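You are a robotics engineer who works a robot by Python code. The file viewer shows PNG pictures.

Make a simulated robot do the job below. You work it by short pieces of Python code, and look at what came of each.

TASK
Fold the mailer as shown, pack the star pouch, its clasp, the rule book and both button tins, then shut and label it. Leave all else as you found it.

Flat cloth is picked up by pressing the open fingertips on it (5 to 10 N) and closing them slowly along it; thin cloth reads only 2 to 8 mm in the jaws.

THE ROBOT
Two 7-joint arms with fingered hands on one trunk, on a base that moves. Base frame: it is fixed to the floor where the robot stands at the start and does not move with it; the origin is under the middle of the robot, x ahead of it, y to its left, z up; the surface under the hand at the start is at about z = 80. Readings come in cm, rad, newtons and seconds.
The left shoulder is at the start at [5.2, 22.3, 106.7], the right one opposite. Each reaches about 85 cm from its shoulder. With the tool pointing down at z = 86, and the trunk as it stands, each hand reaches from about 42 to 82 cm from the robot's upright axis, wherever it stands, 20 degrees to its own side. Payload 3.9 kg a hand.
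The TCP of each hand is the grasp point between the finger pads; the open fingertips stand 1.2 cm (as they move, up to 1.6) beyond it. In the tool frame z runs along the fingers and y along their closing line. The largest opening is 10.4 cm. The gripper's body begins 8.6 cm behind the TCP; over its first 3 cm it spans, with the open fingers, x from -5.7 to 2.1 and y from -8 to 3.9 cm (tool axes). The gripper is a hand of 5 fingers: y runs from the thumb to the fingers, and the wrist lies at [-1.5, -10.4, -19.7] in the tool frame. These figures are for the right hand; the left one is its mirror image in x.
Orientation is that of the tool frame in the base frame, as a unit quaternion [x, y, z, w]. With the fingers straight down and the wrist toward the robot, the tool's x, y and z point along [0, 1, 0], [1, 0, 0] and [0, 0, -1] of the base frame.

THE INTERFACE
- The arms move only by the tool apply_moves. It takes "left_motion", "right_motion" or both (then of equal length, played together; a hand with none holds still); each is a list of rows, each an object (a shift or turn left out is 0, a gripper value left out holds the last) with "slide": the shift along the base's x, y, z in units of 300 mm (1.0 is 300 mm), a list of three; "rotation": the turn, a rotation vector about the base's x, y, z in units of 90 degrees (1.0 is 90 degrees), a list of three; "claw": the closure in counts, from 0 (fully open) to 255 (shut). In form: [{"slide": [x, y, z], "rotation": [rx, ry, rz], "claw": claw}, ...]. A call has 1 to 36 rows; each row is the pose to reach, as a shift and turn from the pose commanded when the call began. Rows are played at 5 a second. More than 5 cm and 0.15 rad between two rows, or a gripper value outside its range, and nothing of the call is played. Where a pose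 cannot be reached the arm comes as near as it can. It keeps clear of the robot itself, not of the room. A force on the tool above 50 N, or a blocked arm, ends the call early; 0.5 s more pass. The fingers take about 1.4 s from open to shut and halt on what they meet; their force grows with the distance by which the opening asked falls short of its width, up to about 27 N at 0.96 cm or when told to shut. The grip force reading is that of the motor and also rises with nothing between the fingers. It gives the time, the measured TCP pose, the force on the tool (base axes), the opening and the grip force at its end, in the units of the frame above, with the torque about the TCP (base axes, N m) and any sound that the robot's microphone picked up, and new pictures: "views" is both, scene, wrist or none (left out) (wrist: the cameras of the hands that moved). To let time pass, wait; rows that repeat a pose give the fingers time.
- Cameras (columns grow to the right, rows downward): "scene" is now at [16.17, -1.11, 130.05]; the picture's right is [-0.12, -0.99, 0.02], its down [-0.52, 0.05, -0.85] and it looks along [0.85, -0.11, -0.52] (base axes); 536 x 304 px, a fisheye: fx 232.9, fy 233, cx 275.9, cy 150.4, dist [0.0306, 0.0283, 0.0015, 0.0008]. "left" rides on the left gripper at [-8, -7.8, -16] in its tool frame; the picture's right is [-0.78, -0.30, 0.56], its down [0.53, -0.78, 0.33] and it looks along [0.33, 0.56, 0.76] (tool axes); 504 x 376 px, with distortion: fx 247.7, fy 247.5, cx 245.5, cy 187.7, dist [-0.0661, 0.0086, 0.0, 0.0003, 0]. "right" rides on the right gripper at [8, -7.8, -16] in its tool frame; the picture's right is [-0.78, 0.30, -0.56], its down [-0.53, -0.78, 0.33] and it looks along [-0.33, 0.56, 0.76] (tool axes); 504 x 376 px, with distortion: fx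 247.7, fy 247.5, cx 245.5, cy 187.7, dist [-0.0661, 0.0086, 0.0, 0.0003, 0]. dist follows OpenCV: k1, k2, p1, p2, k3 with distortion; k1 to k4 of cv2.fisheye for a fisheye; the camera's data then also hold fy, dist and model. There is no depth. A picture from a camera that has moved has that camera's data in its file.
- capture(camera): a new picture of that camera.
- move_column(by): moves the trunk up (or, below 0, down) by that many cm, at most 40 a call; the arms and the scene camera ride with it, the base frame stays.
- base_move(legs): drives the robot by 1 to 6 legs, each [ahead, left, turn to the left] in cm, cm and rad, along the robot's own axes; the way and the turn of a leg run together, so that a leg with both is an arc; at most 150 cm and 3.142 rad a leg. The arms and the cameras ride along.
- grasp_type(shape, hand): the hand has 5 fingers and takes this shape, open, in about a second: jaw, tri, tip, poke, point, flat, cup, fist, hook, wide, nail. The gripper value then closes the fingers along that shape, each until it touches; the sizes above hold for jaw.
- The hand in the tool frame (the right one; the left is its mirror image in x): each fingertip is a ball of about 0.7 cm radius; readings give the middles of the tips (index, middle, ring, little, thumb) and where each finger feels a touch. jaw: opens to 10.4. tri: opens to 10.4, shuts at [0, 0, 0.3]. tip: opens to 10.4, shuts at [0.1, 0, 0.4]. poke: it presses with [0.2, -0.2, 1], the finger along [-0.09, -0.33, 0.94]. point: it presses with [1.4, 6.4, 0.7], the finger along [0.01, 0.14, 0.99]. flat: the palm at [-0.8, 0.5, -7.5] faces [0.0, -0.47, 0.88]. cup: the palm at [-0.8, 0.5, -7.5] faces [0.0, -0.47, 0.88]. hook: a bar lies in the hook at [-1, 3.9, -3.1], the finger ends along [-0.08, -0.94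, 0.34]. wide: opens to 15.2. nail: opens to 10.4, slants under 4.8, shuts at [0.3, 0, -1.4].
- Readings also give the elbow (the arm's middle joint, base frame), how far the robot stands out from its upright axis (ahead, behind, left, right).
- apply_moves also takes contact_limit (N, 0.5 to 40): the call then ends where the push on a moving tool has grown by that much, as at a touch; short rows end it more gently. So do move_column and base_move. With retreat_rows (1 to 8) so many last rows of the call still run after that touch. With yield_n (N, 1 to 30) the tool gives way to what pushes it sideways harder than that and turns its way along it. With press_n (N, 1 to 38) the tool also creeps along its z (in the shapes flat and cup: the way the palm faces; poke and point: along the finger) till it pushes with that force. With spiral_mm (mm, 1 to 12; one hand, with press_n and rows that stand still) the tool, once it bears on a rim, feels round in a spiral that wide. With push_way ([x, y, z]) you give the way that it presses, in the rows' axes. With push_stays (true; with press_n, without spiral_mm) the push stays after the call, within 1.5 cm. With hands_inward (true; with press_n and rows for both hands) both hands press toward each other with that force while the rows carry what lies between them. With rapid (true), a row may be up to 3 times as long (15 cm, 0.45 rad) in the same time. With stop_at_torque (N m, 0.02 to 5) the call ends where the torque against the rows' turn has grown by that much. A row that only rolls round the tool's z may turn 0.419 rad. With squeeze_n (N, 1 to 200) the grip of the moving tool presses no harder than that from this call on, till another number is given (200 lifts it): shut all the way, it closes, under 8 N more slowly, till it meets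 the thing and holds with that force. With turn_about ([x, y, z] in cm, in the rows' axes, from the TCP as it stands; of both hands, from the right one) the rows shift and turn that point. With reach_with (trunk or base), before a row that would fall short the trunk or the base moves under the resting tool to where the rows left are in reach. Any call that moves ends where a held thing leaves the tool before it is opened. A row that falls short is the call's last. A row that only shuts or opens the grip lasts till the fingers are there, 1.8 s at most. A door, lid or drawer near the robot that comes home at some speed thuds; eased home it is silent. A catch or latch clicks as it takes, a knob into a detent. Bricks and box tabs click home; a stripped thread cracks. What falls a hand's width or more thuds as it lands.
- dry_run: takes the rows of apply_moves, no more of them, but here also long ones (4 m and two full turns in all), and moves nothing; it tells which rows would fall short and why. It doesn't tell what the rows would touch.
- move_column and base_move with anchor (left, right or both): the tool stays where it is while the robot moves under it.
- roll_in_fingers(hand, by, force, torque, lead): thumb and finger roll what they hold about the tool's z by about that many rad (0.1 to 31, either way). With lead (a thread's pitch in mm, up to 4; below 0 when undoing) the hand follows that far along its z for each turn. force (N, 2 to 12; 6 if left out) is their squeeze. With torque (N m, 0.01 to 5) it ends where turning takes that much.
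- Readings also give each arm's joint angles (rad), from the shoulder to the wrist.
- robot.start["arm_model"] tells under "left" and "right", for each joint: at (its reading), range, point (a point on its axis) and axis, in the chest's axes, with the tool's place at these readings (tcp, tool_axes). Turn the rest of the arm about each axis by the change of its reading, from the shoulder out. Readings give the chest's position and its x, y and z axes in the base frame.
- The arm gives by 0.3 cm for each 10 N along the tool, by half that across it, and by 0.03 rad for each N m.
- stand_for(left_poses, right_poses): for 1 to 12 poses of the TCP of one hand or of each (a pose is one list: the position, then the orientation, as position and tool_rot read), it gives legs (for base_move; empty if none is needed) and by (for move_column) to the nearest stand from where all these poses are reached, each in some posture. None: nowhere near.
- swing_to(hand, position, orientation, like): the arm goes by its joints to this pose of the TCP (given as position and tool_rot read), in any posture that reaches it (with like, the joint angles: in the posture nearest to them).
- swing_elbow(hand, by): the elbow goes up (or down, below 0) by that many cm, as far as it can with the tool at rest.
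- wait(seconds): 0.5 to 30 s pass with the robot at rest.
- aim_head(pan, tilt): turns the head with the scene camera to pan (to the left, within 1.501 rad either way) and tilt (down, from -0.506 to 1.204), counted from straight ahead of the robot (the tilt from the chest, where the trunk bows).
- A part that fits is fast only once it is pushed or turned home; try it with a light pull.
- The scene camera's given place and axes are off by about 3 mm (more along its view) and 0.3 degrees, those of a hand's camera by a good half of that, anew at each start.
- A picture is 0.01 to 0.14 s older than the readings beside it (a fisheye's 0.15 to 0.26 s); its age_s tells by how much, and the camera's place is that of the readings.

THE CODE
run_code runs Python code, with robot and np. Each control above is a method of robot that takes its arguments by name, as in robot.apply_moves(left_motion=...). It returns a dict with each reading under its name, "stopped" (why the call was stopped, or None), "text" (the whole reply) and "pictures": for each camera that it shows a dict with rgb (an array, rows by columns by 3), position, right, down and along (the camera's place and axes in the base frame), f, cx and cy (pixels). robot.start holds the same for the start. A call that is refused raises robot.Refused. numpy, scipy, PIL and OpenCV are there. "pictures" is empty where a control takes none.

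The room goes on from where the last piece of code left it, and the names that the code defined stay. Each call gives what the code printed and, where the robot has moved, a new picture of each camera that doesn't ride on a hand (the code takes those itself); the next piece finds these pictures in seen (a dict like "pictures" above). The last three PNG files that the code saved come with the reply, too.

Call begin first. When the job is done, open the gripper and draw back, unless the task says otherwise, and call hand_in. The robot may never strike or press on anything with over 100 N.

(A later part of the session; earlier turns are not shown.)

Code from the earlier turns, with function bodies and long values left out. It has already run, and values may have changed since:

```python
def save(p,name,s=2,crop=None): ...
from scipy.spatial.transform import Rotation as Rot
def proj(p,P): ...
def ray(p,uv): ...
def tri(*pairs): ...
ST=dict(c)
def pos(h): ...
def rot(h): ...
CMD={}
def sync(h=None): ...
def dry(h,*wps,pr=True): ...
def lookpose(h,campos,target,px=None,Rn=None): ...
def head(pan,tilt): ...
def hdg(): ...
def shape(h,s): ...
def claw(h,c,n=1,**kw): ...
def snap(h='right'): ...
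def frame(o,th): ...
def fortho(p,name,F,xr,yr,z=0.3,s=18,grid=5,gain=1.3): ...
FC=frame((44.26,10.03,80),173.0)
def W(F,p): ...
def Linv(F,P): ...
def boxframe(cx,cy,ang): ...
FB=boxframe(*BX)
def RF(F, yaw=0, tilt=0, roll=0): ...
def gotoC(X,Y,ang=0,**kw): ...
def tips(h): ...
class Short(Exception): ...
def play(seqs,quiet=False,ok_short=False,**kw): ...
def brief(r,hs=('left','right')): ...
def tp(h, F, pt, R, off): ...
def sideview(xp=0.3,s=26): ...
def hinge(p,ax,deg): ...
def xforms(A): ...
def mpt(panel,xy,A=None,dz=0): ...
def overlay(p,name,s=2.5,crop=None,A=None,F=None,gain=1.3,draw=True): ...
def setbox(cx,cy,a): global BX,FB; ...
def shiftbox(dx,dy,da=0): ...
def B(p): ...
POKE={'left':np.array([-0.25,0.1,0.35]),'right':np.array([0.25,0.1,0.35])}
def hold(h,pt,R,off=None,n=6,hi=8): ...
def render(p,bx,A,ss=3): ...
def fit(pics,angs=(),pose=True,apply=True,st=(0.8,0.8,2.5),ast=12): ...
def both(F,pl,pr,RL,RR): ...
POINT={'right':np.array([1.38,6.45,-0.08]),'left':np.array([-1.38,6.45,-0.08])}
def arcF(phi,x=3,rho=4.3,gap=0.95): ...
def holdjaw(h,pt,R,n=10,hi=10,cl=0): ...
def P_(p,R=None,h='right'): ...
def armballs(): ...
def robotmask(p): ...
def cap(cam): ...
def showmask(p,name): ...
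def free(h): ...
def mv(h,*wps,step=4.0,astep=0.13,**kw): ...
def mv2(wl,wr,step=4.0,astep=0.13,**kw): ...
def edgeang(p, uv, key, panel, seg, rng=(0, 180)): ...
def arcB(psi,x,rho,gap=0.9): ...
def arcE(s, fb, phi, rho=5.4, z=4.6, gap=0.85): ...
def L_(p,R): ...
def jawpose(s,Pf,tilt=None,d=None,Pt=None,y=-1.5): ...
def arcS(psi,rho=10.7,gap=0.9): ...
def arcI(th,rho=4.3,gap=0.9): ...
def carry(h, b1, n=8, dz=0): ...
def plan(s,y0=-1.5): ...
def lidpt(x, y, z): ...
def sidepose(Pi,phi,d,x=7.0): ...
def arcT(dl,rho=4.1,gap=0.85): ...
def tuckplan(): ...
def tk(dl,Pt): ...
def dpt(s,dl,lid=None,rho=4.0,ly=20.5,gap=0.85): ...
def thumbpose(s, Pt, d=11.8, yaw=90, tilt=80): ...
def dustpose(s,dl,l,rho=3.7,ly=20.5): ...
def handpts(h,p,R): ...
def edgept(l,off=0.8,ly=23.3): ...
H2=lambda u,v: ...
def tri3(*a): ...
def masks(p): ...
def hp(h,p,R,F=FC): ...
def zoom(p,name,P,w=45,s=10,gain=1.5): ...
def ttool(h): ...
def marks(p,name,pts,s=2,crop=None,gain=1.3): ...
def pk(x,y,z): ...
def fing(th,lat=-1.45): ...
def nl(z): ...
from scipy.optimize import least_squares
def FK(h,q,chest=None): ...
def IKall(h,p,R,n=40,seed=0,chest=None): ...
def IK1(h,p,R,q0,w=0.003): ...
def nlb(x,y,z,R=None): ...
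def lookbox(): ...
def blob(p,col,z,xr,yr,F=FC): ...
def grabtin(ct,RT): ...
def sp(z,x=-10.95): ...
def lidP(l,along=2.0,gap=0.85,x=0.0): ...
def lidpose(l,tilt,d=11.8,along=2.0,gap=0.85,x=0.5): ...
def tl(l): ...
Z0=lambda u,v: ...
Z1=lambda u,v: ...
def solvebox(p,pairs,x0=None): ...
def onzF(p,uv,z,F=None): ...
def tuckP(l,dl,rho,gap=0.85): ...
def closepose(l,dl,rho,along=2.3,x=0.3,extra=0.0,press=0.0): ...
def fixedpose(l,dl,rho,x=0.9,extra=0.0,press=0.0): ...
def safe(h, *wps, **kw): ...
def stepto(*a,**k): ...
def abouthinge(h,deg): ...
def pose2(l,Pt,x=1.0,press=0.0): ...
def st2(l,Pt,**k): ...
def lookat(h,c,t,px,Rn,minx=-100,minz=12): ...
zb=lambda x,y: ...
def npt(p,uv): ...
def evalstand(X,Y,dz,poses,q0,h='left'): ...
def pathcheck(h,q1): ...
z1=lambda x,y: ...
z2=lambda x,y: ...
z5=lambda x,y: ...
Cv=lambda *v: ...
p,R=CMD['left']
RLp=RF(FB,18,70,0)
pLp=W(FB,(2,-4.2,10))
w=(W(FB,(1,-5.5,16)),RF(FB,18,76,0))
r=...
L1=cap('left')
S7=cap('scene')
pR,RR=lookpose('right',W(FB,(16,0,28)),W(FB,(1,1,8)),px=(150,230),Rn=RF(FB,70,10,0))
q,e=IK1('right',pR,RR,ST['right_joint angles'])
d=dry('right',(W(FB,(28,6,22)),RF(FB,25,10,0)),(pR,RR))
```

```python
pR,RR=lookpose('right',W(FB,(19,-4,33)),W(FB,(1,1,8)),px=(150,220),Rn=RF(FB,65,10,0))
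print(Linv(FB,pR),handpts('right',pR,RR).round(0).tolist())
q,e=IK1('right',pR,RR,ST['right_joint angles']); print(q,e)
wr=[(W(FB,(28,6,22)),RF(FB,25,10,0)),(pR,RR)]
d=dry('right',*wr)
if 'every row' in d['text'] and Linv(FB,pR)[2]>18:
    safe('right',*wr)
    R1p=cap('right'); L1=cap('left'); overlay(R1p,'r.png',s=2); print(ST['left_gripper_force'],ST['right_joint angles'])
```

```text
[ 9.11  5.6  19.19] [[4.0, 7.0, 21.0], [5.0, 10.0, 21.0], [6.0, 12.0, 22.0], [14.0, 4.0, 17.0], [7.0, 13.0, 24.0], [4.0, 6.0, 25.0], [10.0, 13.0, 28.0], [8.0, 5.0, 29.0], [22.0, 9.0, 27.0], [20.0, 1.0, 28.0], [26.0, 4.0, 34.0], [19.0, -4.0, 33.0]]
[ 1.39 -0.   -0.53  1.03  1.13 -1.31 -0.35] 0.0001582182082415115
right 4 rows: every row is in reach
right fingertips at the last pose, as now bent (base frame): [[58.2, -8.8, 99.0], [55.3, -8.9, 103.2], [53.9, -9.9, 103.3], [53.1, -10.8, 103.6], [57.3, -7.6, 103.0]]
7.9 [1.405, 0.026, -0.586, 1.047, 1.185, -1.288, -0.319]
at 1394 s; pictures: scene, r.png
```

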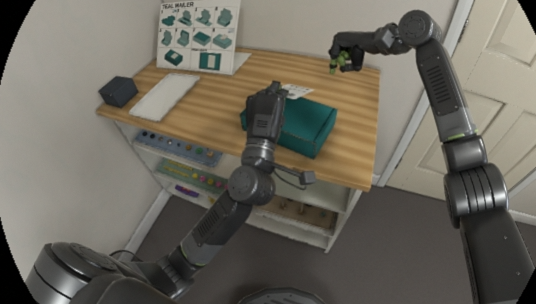

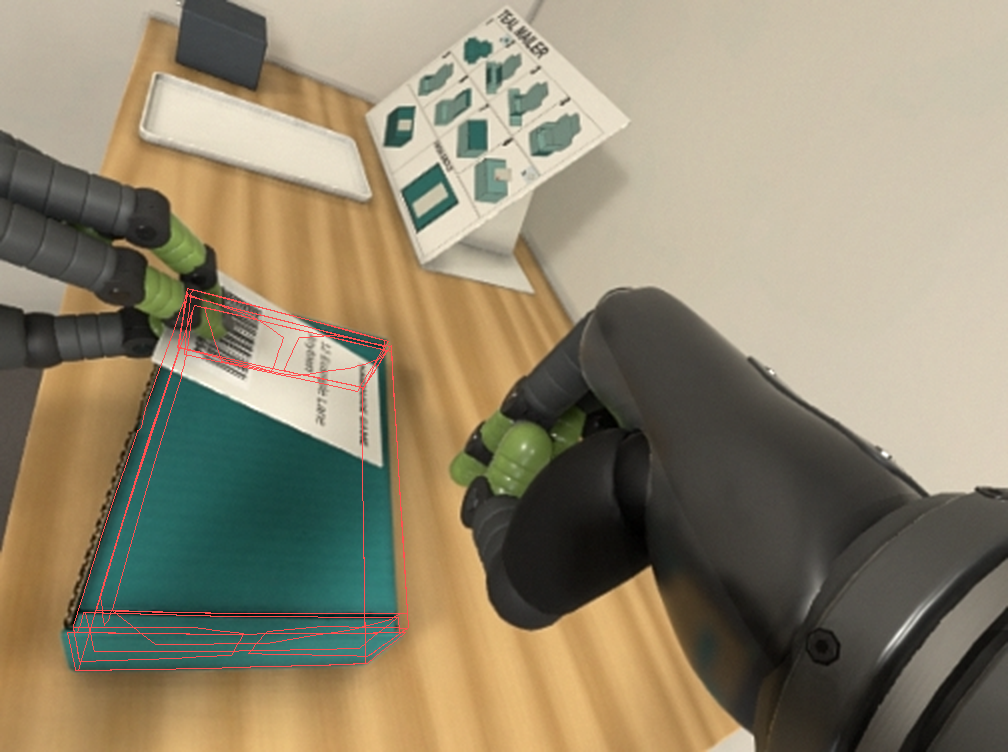

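```python
from scipy.ndimage import map_coordinates, gaussian_filter
h2=lambda x,y:(x/2-.5,y/2-.5)
cs={}
for k,a,b in [('FR',(152,357),(541,411)),('BR',(383,466),(729,458)),('BL',(379,366),(619,530))]:
    X,e=tri((R1p,h2(*a)),(L1,h2(*b))); cs[k]=Linv(FB,X); print(k,cs[k],e)
print(np.linalg.norm(cs['FR']-cs['BR']),np.linalg.norm(cs['BL']-cs['BR']))
def edgepts(p,A,B,n=14,rng=4.0,t0=0.08,t1=0.92,thr=4):
    img=gaussian_filter(p['rgb'].astype(float),(0.6,0.6,0)); out=[]
    for t in np.linspace(t0,t1,n):
        P=A+(B-A)*t; u=proj(p,P); v=proj(p,P+(B-A)*0.01)-u; v/=np.linalg.norm(v); nn=np.array([-v[1],v[0]])
        if not(5<u[0]<img.shape[1]-6 and 5<u[1]<img.shape[0]-6): continue
        s=np.arange(-rng,rng+.01,0.25); prof=0
        for o in (-1,0,1):
            U=u+o*v+s[:,None]*nn; prof=prof+np.stack([map_coordinates(img[...,c],[U[:,1],U[:,0]],order=1) for c in range(3)],1)/3
        g=np.linalg.norm(prof[4:]-prof[:-4],axis=1); k=g.argmax()
        if g[k]<thr or k in(0,len(g)-1): continue
        w=np.clip(g-0.75*g[k],0,None); w[abs(np.arange(len(g))-k)>6]=0
        out.append(u+nn*(w@s[2:-2])/w.sum())
    return out
def linres(p,A,B,U):
    if not len(U): return np.zeros(0)
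    o=np.array(p['position']); n=np.cross(A-o,B-o); n/=np.linalg.norm(n)
    return np.array([ray(p,u)[0]@n for u in U])*247
LW,LL=7.62,11.43
def labcorners(x):
    R=Rot.from_euler('zxy',x[3:],degrees=True); c=np.array([[-LW/2,-LL/2,0],[LW/2,-LL/2,0],[LW/2,LL/2,0],[-LW/2,LL/2,0]])
    return x[:3]+R.apply(c)   # FL FR BR BL, box frame
def fitlabel(x,views,it=3,prior=None):
    x=np.array(x,float)
    for k in range(it):
        C=W(FB,labcorners(x)); obs=[]
        for p,eds in views:
            for i,j,t0,t1 in eds: obs.append((p,i,j,edgepts(p,C[i],C[j],t0=t0,t1=t1,rng=5 if k==0 else 3)))
        def f(y):
            C=W(FB,labcorners(y)); return np.concatenate([linres(p,C[i],C[j],U) for p,i,j,U in obs]+([prior(y)] if prior else []))
        s=least_squares(f,x,loss='soft_l1',f_scale=0.5); x=s.x
    print('label',x.round(2),'rms px %.2f'%np.sqrt(np.mean(s.fun**2)),[len(o[3]) for o in obs]); print(labcorners(x).round(2).tolist()); return x
s=least_squares(lambda x:(labcorners(x)[1:]-np.array([cs['FR'],cs['BR'],cs['BL']])).ravel(),[1,0,14,0,-14,0]); print(s.x)
ER=[(1,2,0.1,0.92),(2,3,0.08,0.92),(3,0,0.08,0.7)]; EL=[(1,2,0.1,0.92),(2,3,0.08,0.92),(3,0,0.08,0.6),(1,0,0.05,0.2)]
xl=fitlabel(s.x,[(R1p,ER),(L1,EL)])
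print(Linv(FB,tips('left'))[[0,1,4]])
marks(R1p,'r.png',list(W(FB,labcorners(xl))),s=5,crop=(20,130,230,345),gain=1.1)
```

```text
FR [ 4.47 -6.43 16.51] [0.03, 0.03]
BR [ 5.02  4.2  12.55] [0.02, 0.02]
BL [-2.49  4.43 11.97] [0.06, 0.06]
11.357897603690425 7.529686911590582
[  0.97  -1.02  14.24  -1.63 -20.56  -3.84]
label [  1.05  -1.12  14.21  -1.6  -20.36  -4.09] rms px 0.35 [14, 14, 14, 14, 14, 14, 14]
[[-3.05, -6.38, 15.88], [4.54, -6.58, 16.49], [5.14, 4.13, 12.55], [-2.45, 4.33, 11.93]]
[[ 1.53 -4.64 16.15]
 [-0.19 -5.2  16.2 ]
 [ 0.72 -5.41 15.06]]
at 1394 s; pictures: r.png
```

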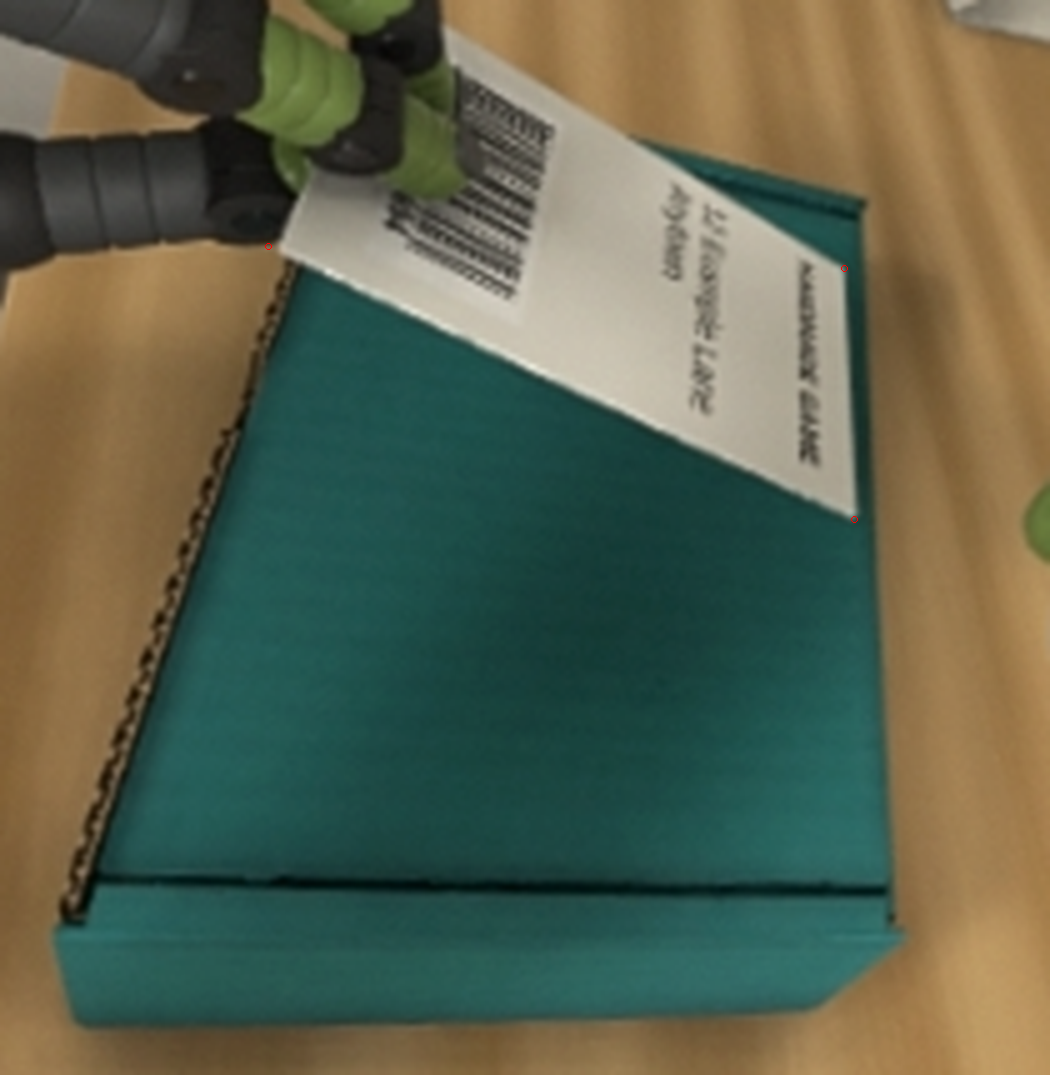

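```python
fortho(R1p,'r.png',FB,(-14,14),(-10,10),z=6.35,s=38,grid=2,gain=1.3)
z5=lambda x,y:(20+x/5-.5,130+y/5-.5)
for k,a,b in [('BRtop',(903,932),(971,507)),('BLtop',(866,200),(586,643)),('lidBR',(886,887),(944,519))]:
    X,e=tri((R1p,z5(*a)),(L1,h2(*b))); print(k,Linv(FB,X),e)
save(L1,'l.png',s=4,crop=(260,235,504,376))
```

```text
BRtop [11.31  7.25  6.43] [0.01, 0.01]
BLtop [-11.09   7.32   6.53] [0.14, 0.14]
lidBR [10.33  6.92  6.44] [0.05, 0.05]
at 1394 s; pictures: r.png, l.png
```

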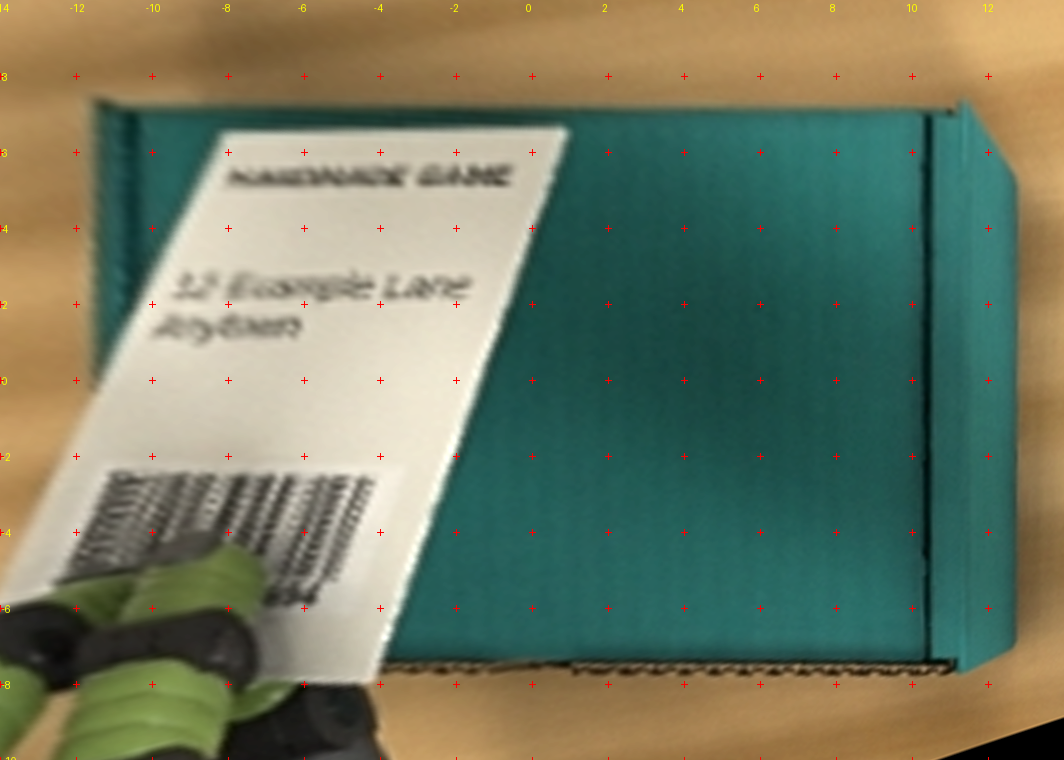

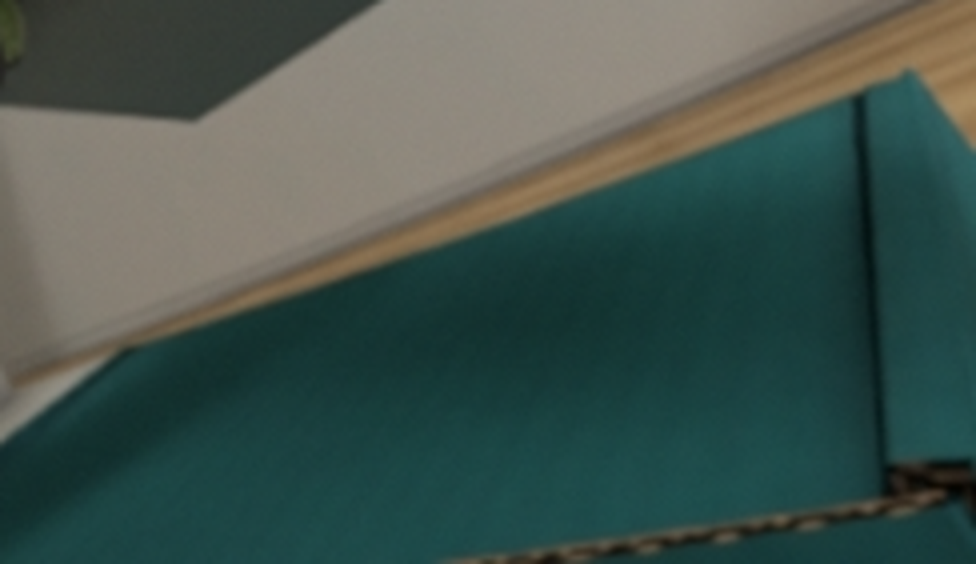

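```python
RB=Rot.from_matrix(FB[1])
def labpose(yaw,pitch,roll,far):
    R=Rot.from_euler('zxy',[yaw,pitch,roll],degrees=True); c=np.array(far,float)-R.apply([0,LL/2,0]); return np.r_[c,yaw,pitch,roll]
def handfor(xcur,xgoal,pcur,Rcur):
    Rc=RB*Rot.from_euler('zxy',xcur[3:],degrees=True); Rg_=RB*Rot.from_euler('zxy',xgoal[3:],degrees=True); dR=Rg_*Rc.inv()
    return W(FB,xgoal[:3])+dR.apply(pcur-W(FB,xcur[:3])),dR*Rcur
def labnow(xcur,pcur,Rcur):
    dR=rot('left')*Rcur.inv(); c=pos('left')+dR.apply(W(FB,xcur[:3])-pcur); R=RB.inv()*dR*RB*Rot.from_euler('zxy',xcur[3:],degrees=True)
    return np.r_[Linv(FB,c),R.as_euler('zxy',degrees=True)]
pc,Rc=pos('left'),rot('left')
xg=labpose(-0.2,-22,0,(1.95,5.5,7.9)); print(labcorners(xg).round(2).tolist())
wg=handfor(xl,xg,pc,Rc); print(Linv(FB,wg[0]),hp('left',*wg).round(1).tolist())
d=dry('left',wg)
if 'every row' in d['text']:
    r=mv('left',wg,(None,None,None,2),step=1.2)
    R1p=cap('right'); L1=cap('left')
    xl=fitlabel(labnow(xl,pc,Rc),[(R1p,ER),(L1,EL)]); pc,Rc=pos('left'),rot('left')
    marks(R1p,'r.png',list(W(FB,labcorners(xl))),s=5,crop=(20,130,230,345),gain=1.1); marks(L1,'l.png',list(W(FB,labcorners(xl))),s=2)
```

```text
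[[-1.9, -5.09, 12.18], [5.72, -5.11, 12.19], [5.76, 5.49, 7.9], [-1.86, 5.51, 7.9]]
[ 1.92 -4.03 11.77] [[-23.6, 10.7, 17.3], [-26.9, 9.9, 17.8], [-28.1, 7.8, 18.1], [-24.7, 7.5, 5.9], [-29.2, 5.6, 19.0], [-21.1, 6.9, 18.3], [-28.4, 0.7, 18.1], [-20.7, 1.9, 17.4], [-28.4, -5.2, 7.3], [-20.7, -4.0, 6.7], [-23.0, -12.9, 6.6], [-14.2, -7.2, 7.4]]
left 1 rows: every row is in reach
left fingertips at the last pose, as now bent (base frame): [[66.7, -2.2, 91.8], [68.5, -2.2, 92.1], [69.7, 4.9, 93.1], [70.9, 5.5, 93.1], [67.6, -1.7, 90.9]]
t=1395.6
 l C=[-24.6    8.93  11.75] F=[0.14 1.33 0.1 ] T=[-0.01 -0.   -0.02] gap=0.0 gf=8.1
  # left_mean force: [-0.09, 0.09, -0.05]
  # left_touch: [[-0.94, -0.13, 0.22], [0.89, 0.0, 0.27], -, -, [-0.12, -0.08, 0.34]]
  # right_mean force: [0.42, -0.32, -0.22]
label [  1.84   0.22   9.89  -0.25 -21.71   0.02] rms px 0.35 [14, 14, 14, 14, 14, 14, 14]
[[-1.99, -5.07, 12.0], [5.63, -5.1, 12.01], [5.68, 5.52, 7.79], [-1.94, 5.55, 7.78]]
at 1396 s; pictures: scene, r.png, l.png
```

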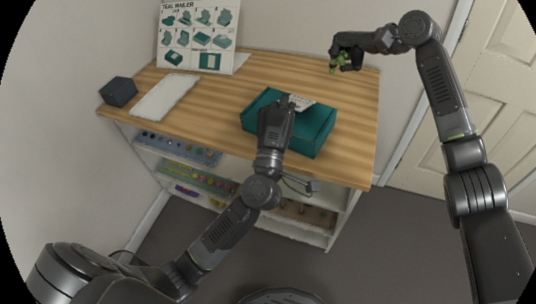

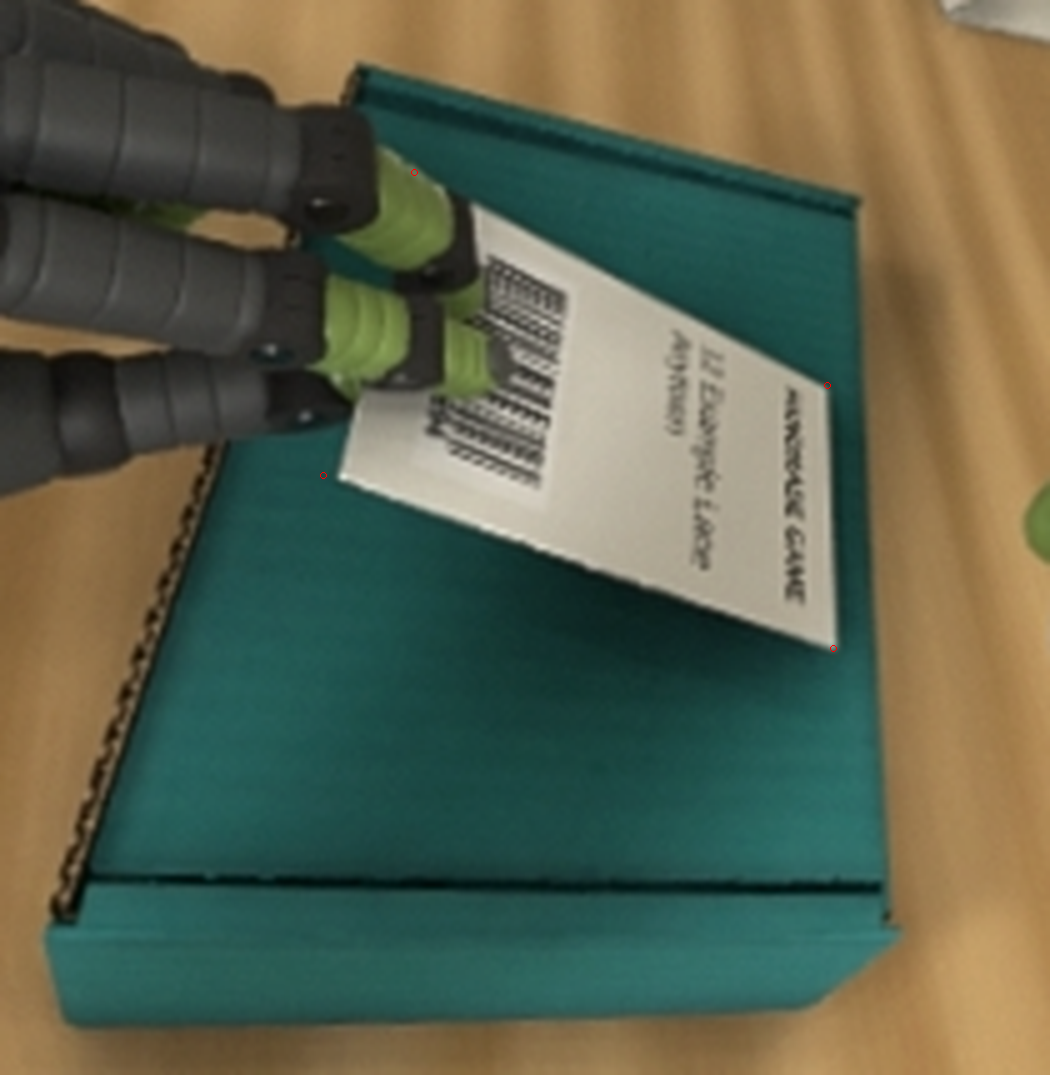

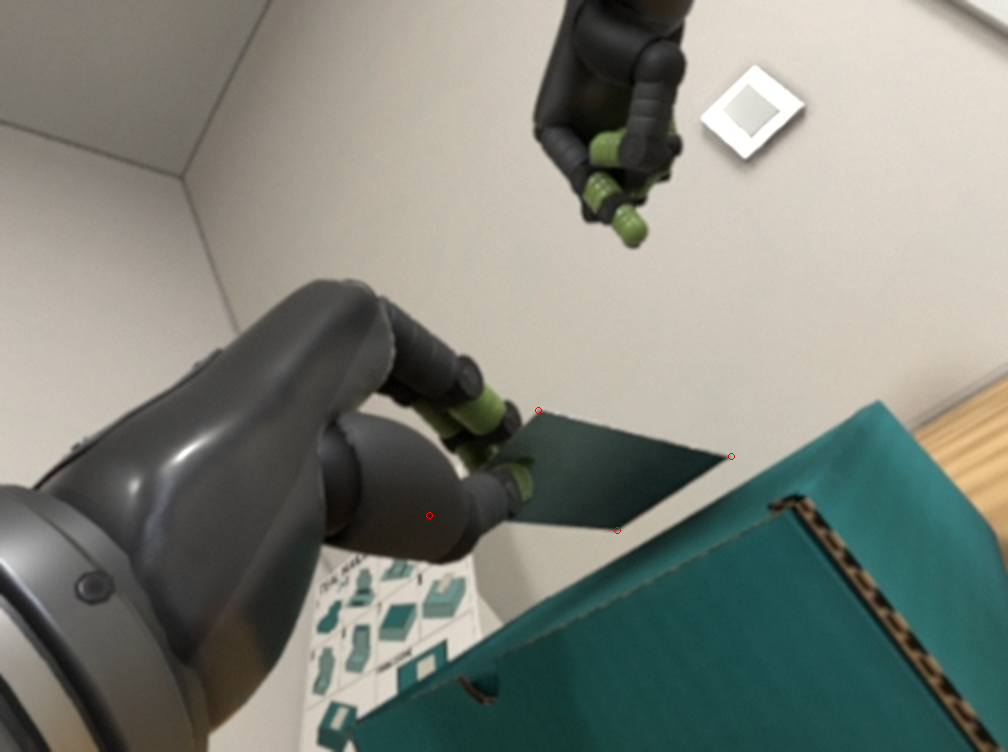

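```python
RP=RF(FB,68,15,0); PK=np.array([0.21,0.29,0.42])
w1=tp('right',FB,(4,6.5,15),RP,PK); w2=tp('right',FB,(1.95,5.0,10.5),RP,PK); w3=tp('right',FB,(1.95,4.9,7.0),RP,PK)
print(handpts('right',*w3).round(0).tolist(),IK1('right',*w3,ST['right_joint angles']))
d=dry('right',w1,w2,w3)
if 'every row' in d['text']:
    safe('right',w1,step=3); safe('right',w2,step=1.5)
    xg=labpose(-0.2,-22,0,(1.95,5.45,6.75)); wg=handfor(xl,xg,pc,Rc)
    r=mv('left',wg,(None,None,None,2),step=0.4)
    R2p=cap('right'); L1=cap('left')
    xp=labnow(xl,pc,Rc); print(xp)
    marks(R2p,'r.png',list(W(FB,labcorners(xp)))+list(W(FB,np.array([(-11.4,7.3,6.4),(11.35,7.3,6.4),(-11.4,-7.7,6.3),(11.35,-7.7,6.3)]))),s=2,gain=1.1); marks(L1,'l.png',list(W(FB,labcorners(xp))),s=2)
```

```text
[[-3.0, 7.0, 9.0], [-2.0, 10.0, 9.0], [-1.0, 11.0, 11.0], [8.0, 3.0, 6.0], [0.0, 12.0, 13.0], [-3.0, 5.0, 13.0], [3.0, 11.0, 17.0], [0.0, 4.0, 17.0], [14.0, 6.0, 16.0], [12.0, -1.0, 16.0], [17.0, 1.0, 24.0], [10.0, -7.0, 21.0]] (array([ 1.27, -0.09, -0.76,  0.98,  0.94, -1.04, -0.31]), np.float64(3.960982166750376e-06))
right 3 rows: every row is in reach
right fingertips at the last pose, as now bent (base frame): [[64.6, -9.8, 87.0], [62.6, -9.7, 91.8], [61.0, -10.5, 92.4], [60.0, -11.3, 93.1], [63.6, -8.6, 91.2]]
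t=1400.1
 l C=[-24.79   8.75  10.66] F=[ 0.37 -0.56 -0.2 ] T=[ 0.   -0.01  0.02] gap=0.0 gf=8.1
  # left_mean force: [-0.14, -0.05, -0.26]
  # left_touch: [[-0.88, -0.1, 0.36], [0.95, -0.14, 0.33], -, -, [-0.1, -0.11, 0.24]]
  # right_mean force: [0.08, 0.23, 0.06]
[  1.69   0.01   8.8   -0.25 -21.71   0.02]
at 1400 s; pictures: scene, r.png, l.png
```

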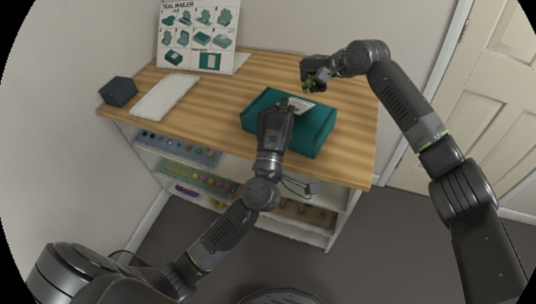

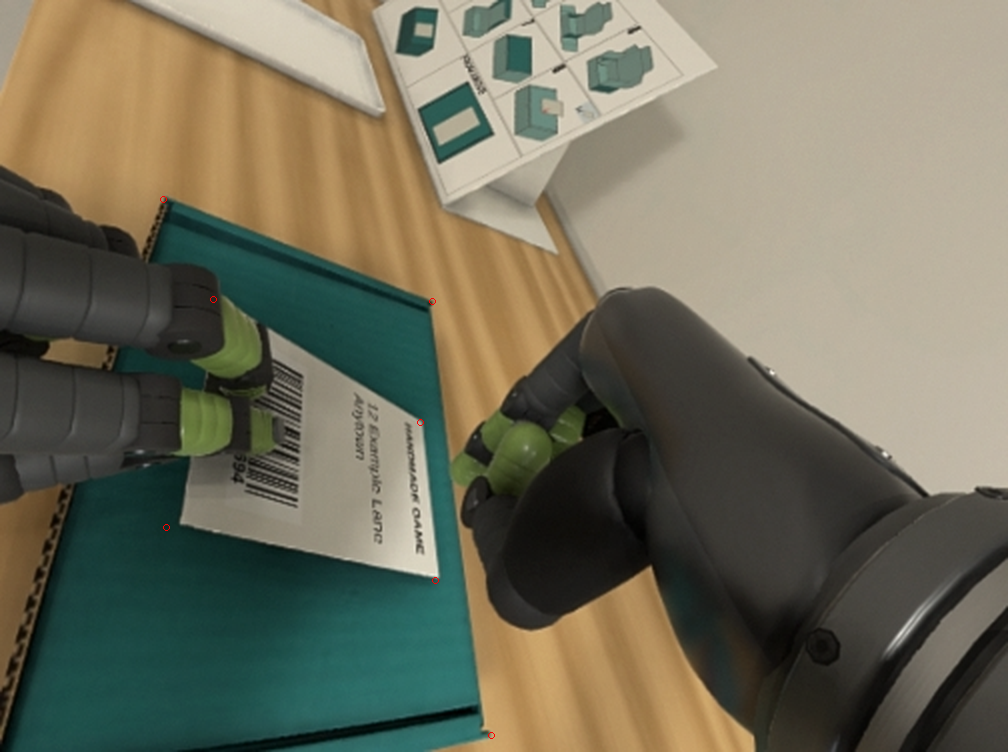

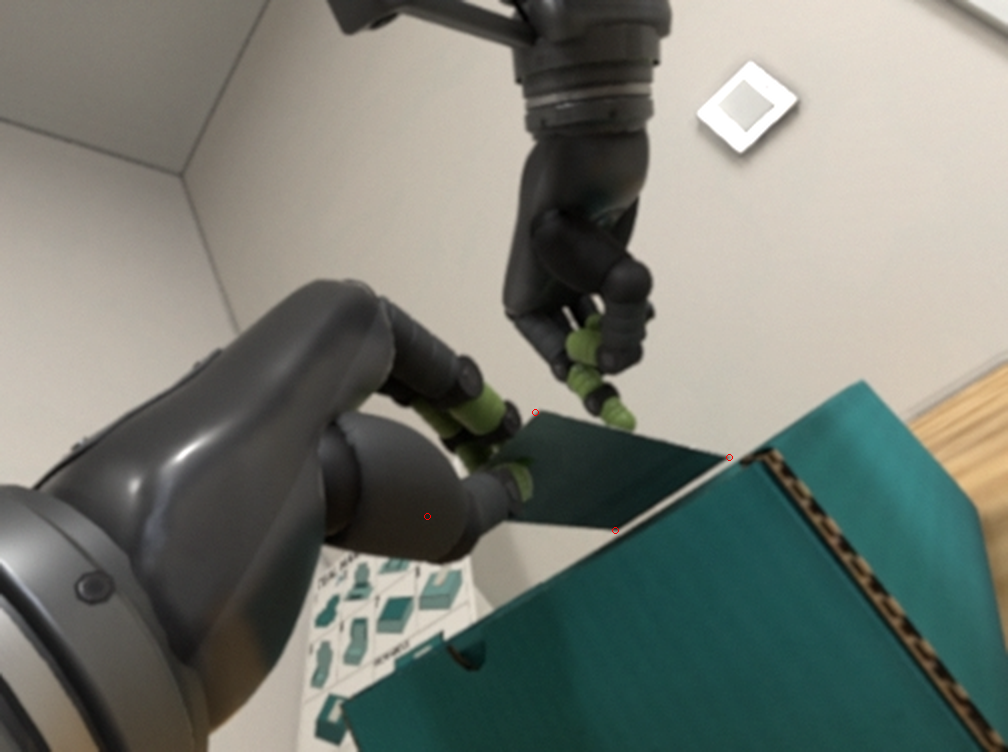

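```python
LL=11.3
ER2=[(1,2,0.1,0.92),(2,3,0.08,0.92),(3,0,0.08,0.6),(1,0,0.05,0.25)]
xl=fitlabel(xp+[0,0.05,0,0,0,0],[(R2p,ER2),(L1,EL)]); pc,Rc=pos('left'),rot('left')
fortho(R2p,'r.png',FB,(-14,14),(-10,10),z=6.35,s=38,grid=2,gain=1.3)
print(Linv(FB,L1['position']))
save(L1,'l.png',s=7,crop=(260,185,420,295))
```

```text
label [  1.62   0.2    8.83  -0.27 -22.18  -0.16] rms px 0.32 [14, 14, 14, 14, 14, 14, 14, 14]
[[-2.23, -5.01, 10.95], [5.39, -5.05, 10.98], [5.46, 5.42, 6.72], [-2.16, 5.45, 6.68]]
[ 14.65 -17.86   6.39]
at 1400 s; pictures: r.png, l.png
```

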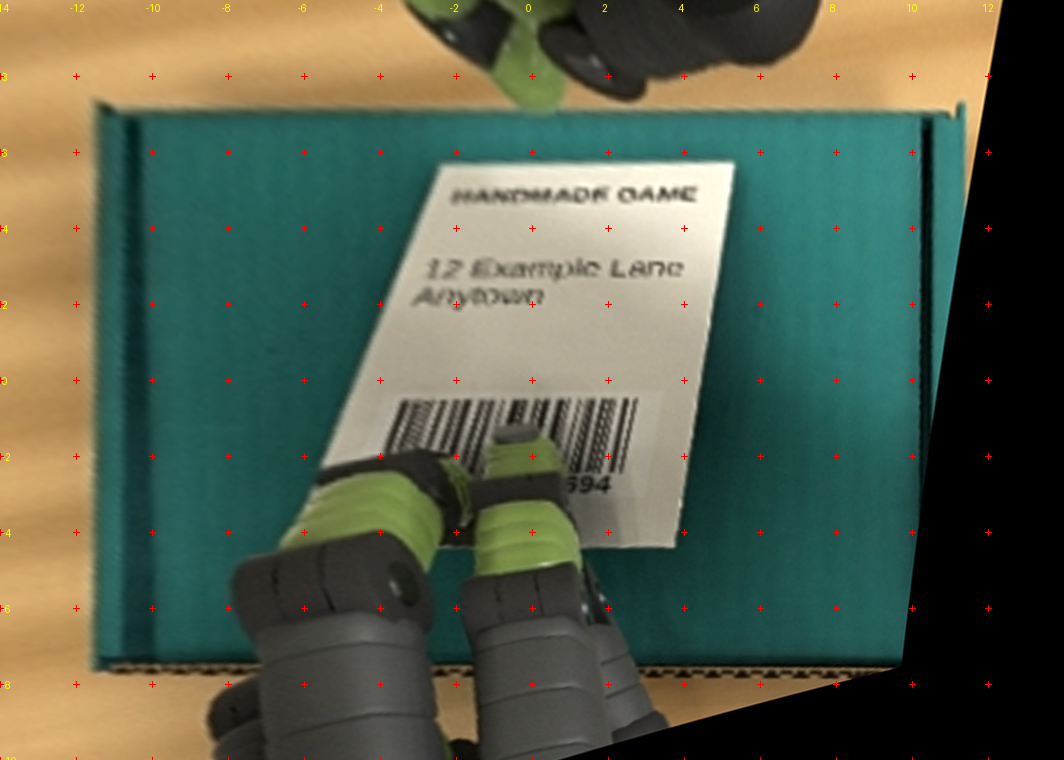

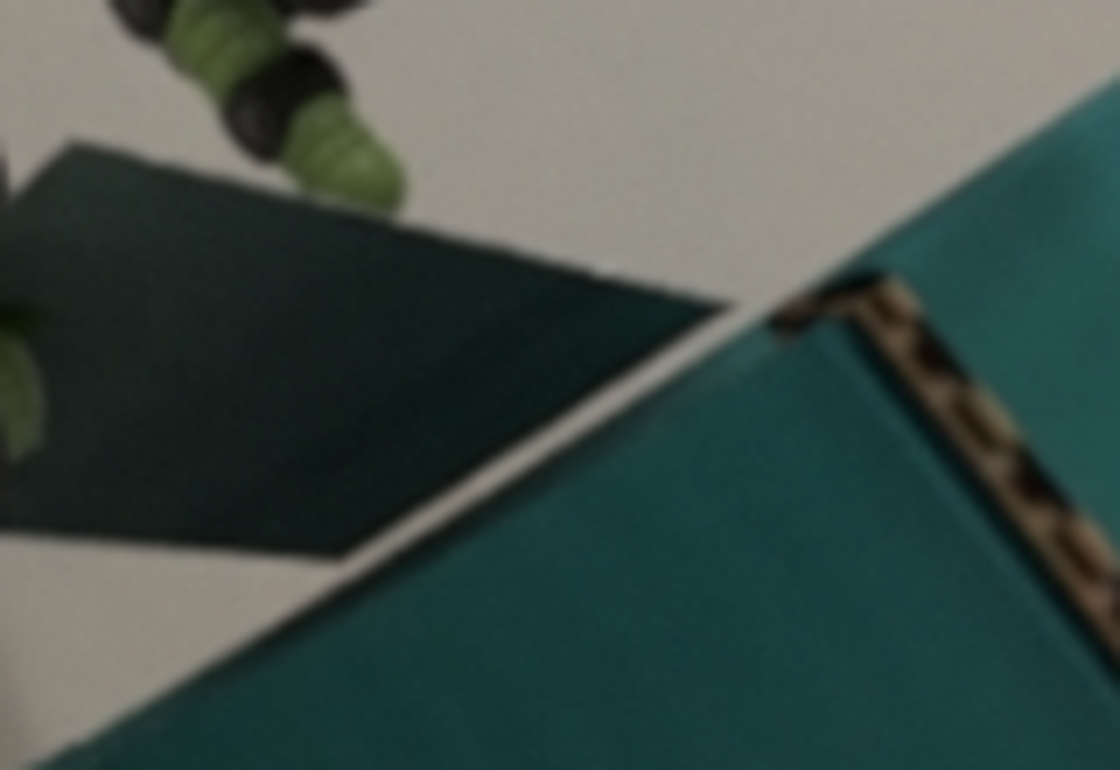

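```python
Bv=lambda *v:FB[1]@np.array(v,float)
p,R=pos('left'),rot('left')
r=mv('left',(p+Bv(0.3,-0.08,-0.05),R,None,2),(None,None,None,2),quiet=True)
R2p=cap('right'); L1=cap('left'); xl=fitlabel(labnow(xl,pc,Rc),[(R2p,ER2),(L1,EL)]); pc,Rc=pos('left'),rot('left')
C=labcorners(xl); far=(C[2]+C[3])/2; print(far)
```

```text
label [  1.76  -0.1    8.77  -0.06 -22.43  -0.67] rms px 0.51 [14, 14, 14, 14, 14, 12, 14, 14]
[[-2.08, -5.32, 10.88], [5.54, -5.32, 10.97], [5.6, 5.12, 6.66], [-2.02, 5.13, 6.57]]
[1.79 5.13 6.61]
at 1401 s; pictures: scene
```

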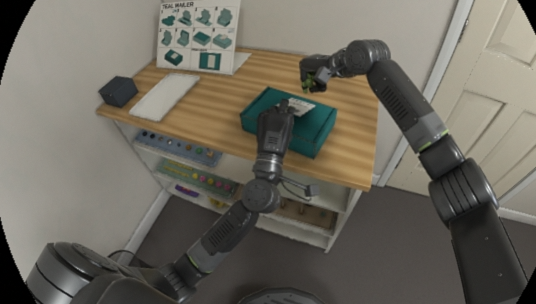

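```python
def edgeoff(p,A,B,z,axis,**k):
    U=edgepts(p,W(FB,(*A,z)),W(FB,(*B,z)),**k); Q=np.array([onzF(p,u,z) for u in U]); o=1-axis
    c=np.polyfit(Q[:,o],Q[:,axis],1); return np.polyval(c,(A[o]+B[o])/2),np.degrees(c[0])
def boxedges(p):
    bk=edgeoff(p,(-9,7.1),(9,7.1),6.35,1); lf=edgeoff(p,(-11.5,-6),(-11.5,6),6.4,0); print('back',np.round(bk,2),'left',np.round(lf,2)); return bk,lf
boxedges(R2p); boxedges(R1p)
fortho(R2p,'r.png',FB,(-14,14),(-10,10),z=6.35,s=38,grid=2,gain=1.3)
```

```text
back [7.12 0.03] left [-11.44   0.35]
back [ 7.17 -0.06] left [-11.27   0.26]
at 1401 s; pictures: r.png
```

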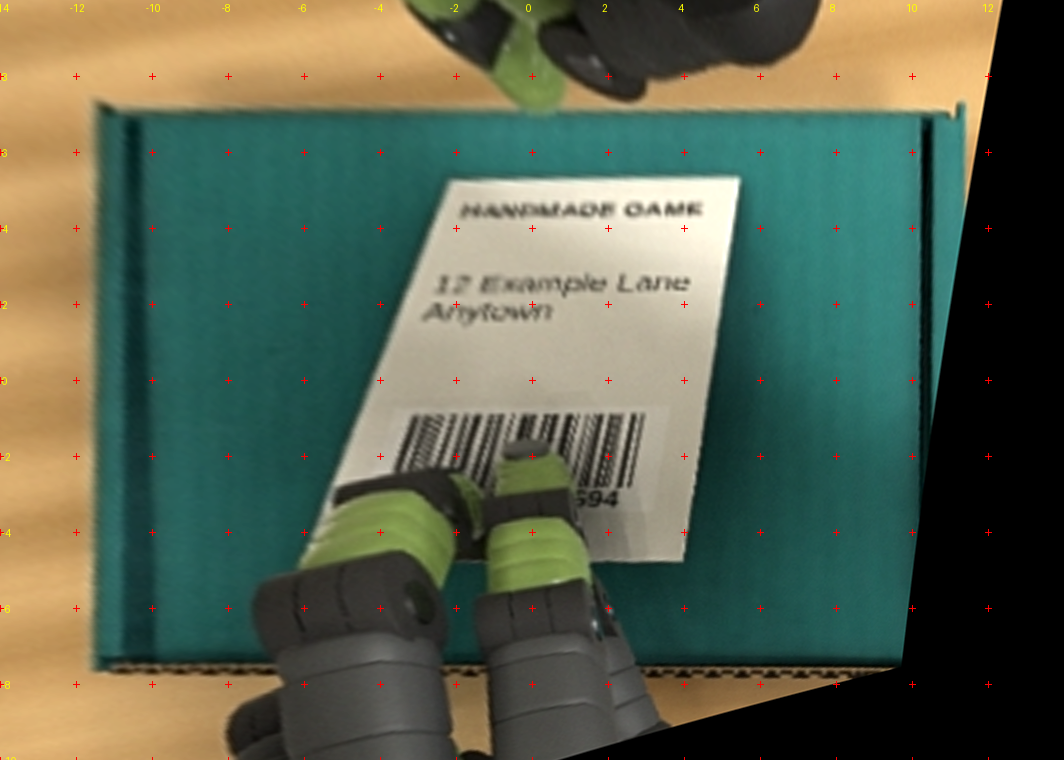

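```python
def nudge(*d):
    global xl,pc,Rc,R2p,L1
    p,R=CMD['left']; r=mv('left',(p+Bv(*d),R,None,2),(None,None,None,2),quiet=True)
    R2p=cap('right'); L1=cap('left'); xl=fitlabel(labnow(xl,pc,Rc),[(R2p,ER2),(L1,EL)]); pc,Rc=pos('left'),rot('left')
    C=labcorners(xl); far=(C[2]+C[3])/2; print('far',far,'F',np.array(r['left_mean force'])@FB[1],r.get('heard')); return far
far=nudge(0.14,0.25,-0.1)
far=nudge(*np.clip([1.93-far[0],5.38-far[1]],-.2,.2)*0.7,6.25-far[2])
fortho(R2p,'r.png',FB,(-14,14),(-10,10),z=6.3,s=38,grid=2,gain=1.3); save(L1,'l.png',s=7,crop=(260,185,420,295))
```

```text
label [  1.91   0.19   8.57  -1.24 -21.7   -0.58] rms px 0.43 [14, 14, 14, 13, 14, 14, 14, 14]
[[-2.04, -4.98, 10.59], [5.58, -5.13, 10.72], [5.87, 5.36, 6.55], [-1.75, 5.52, 6.41]]
far [2.06 5.44 6.48] F [0.18 0.61 0.48] None
label [  1.87   0.16   8.55  -1.09 -19.71  -0.38] rms px 0.56 [14, 14, 14, 13, 14, 14, 14, 14]
[[-2.06, -5.09, 10.4], [5.56, -5.23, 10.5], [5.8, 5.41, 6.69], [-1.82, 5.54, 6.59]]
far [1.99 5.47 6.64] F [-0.08 -0.12 -0.04] None
at 1403 s; pictures: scene, r.png, l.png
```

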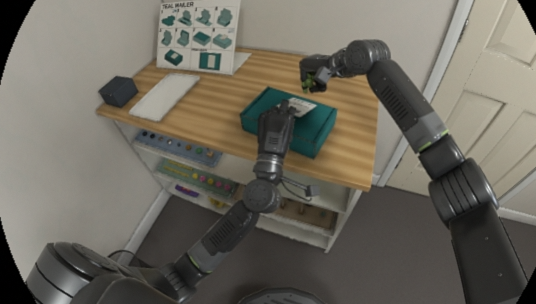

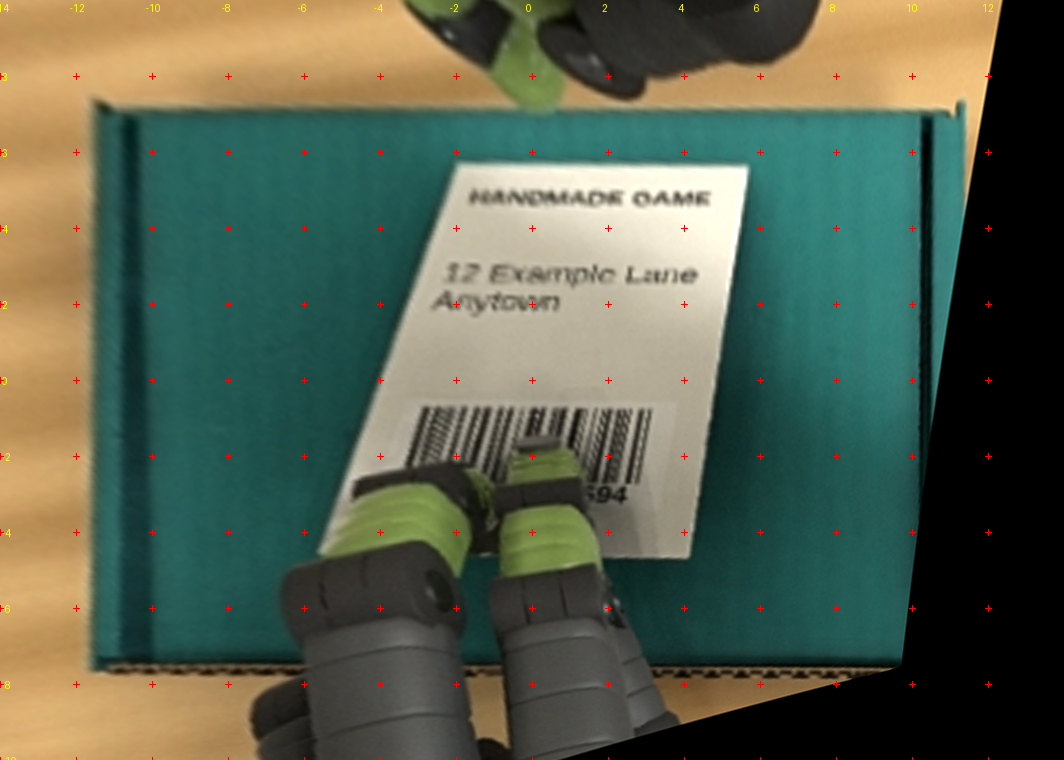

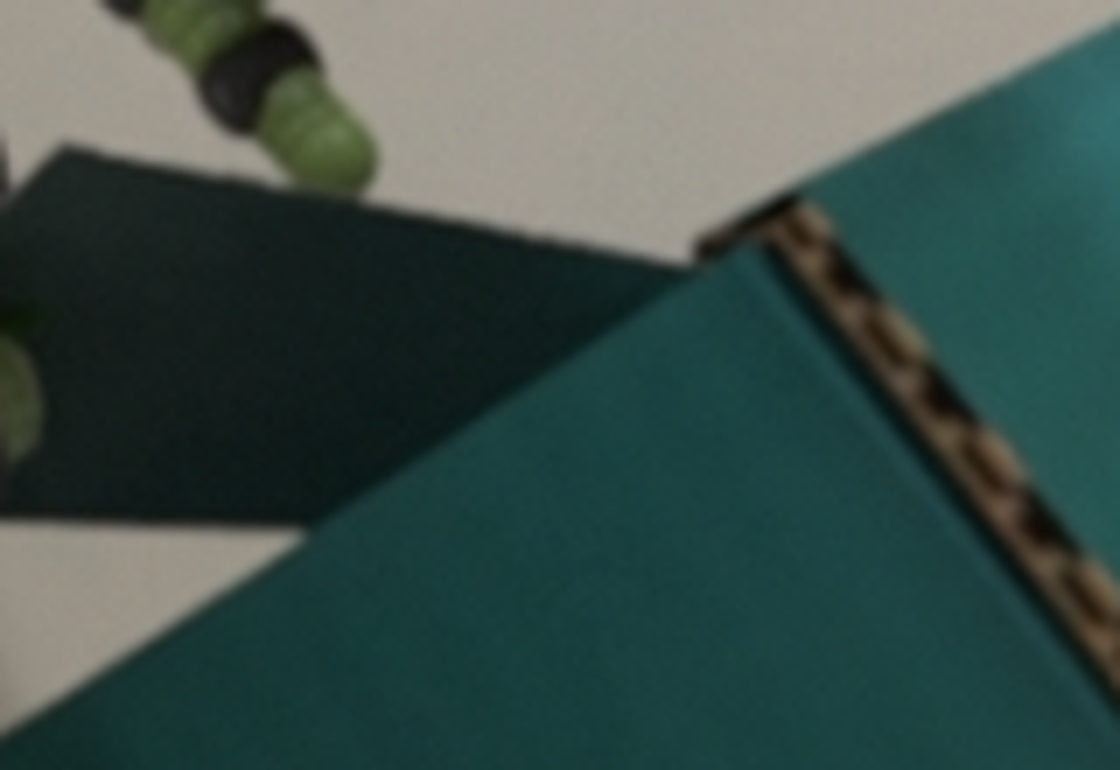

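```python
def faredge(p,y0=5.5):
    fe=edgeoff(p,(-1.2,y0),(5,y0),6.33,1,rng=6); bk=edgeoff(p,(-9,7.1),(-2,7.1),6.35,1); print('far',np.round(fe,2),'back',np.round(bk,2),'margin %.2f'%(bk[0]-fe[0])); return fe
faredge(R2p)
p,R=CMD['left']; r=mv('left',(p+Bv(0.03,-0.18,0.0),R,None,2),(None,None,None,2))
R2p=cap('right'); faredge(R2p)
fortho(R2p,'r.png',FB,(-14,14),(-10,10),z=6.33,s=38,grid=2,gain=1.3)
```

```text
far [ 5.64 -0.57] back [ 7.12 -0.09] margin 1.48
t=1403.9
 l C=[-24.64   8.72  10.1 ] F=[ 0.05 -0.4   0.  ] T=[ 0.   -0.02  0.02] gap=0.0 gf=8.5
  # left_mean force: [-0.1, -0.21, 0.04]
  # left_touch: [[-0.93, -0.09, 0.27], [0.94, -0.11, 0.24], -, -, [-0.07, -0.05, 0.29]]
  # right_mean force: [0.38, -0.06, 0.07]
far [ 5.55 -0.49] back [ 7.12 -0.1 ] margin 1.57
at 1404 s; pictures: scene, r.png
```

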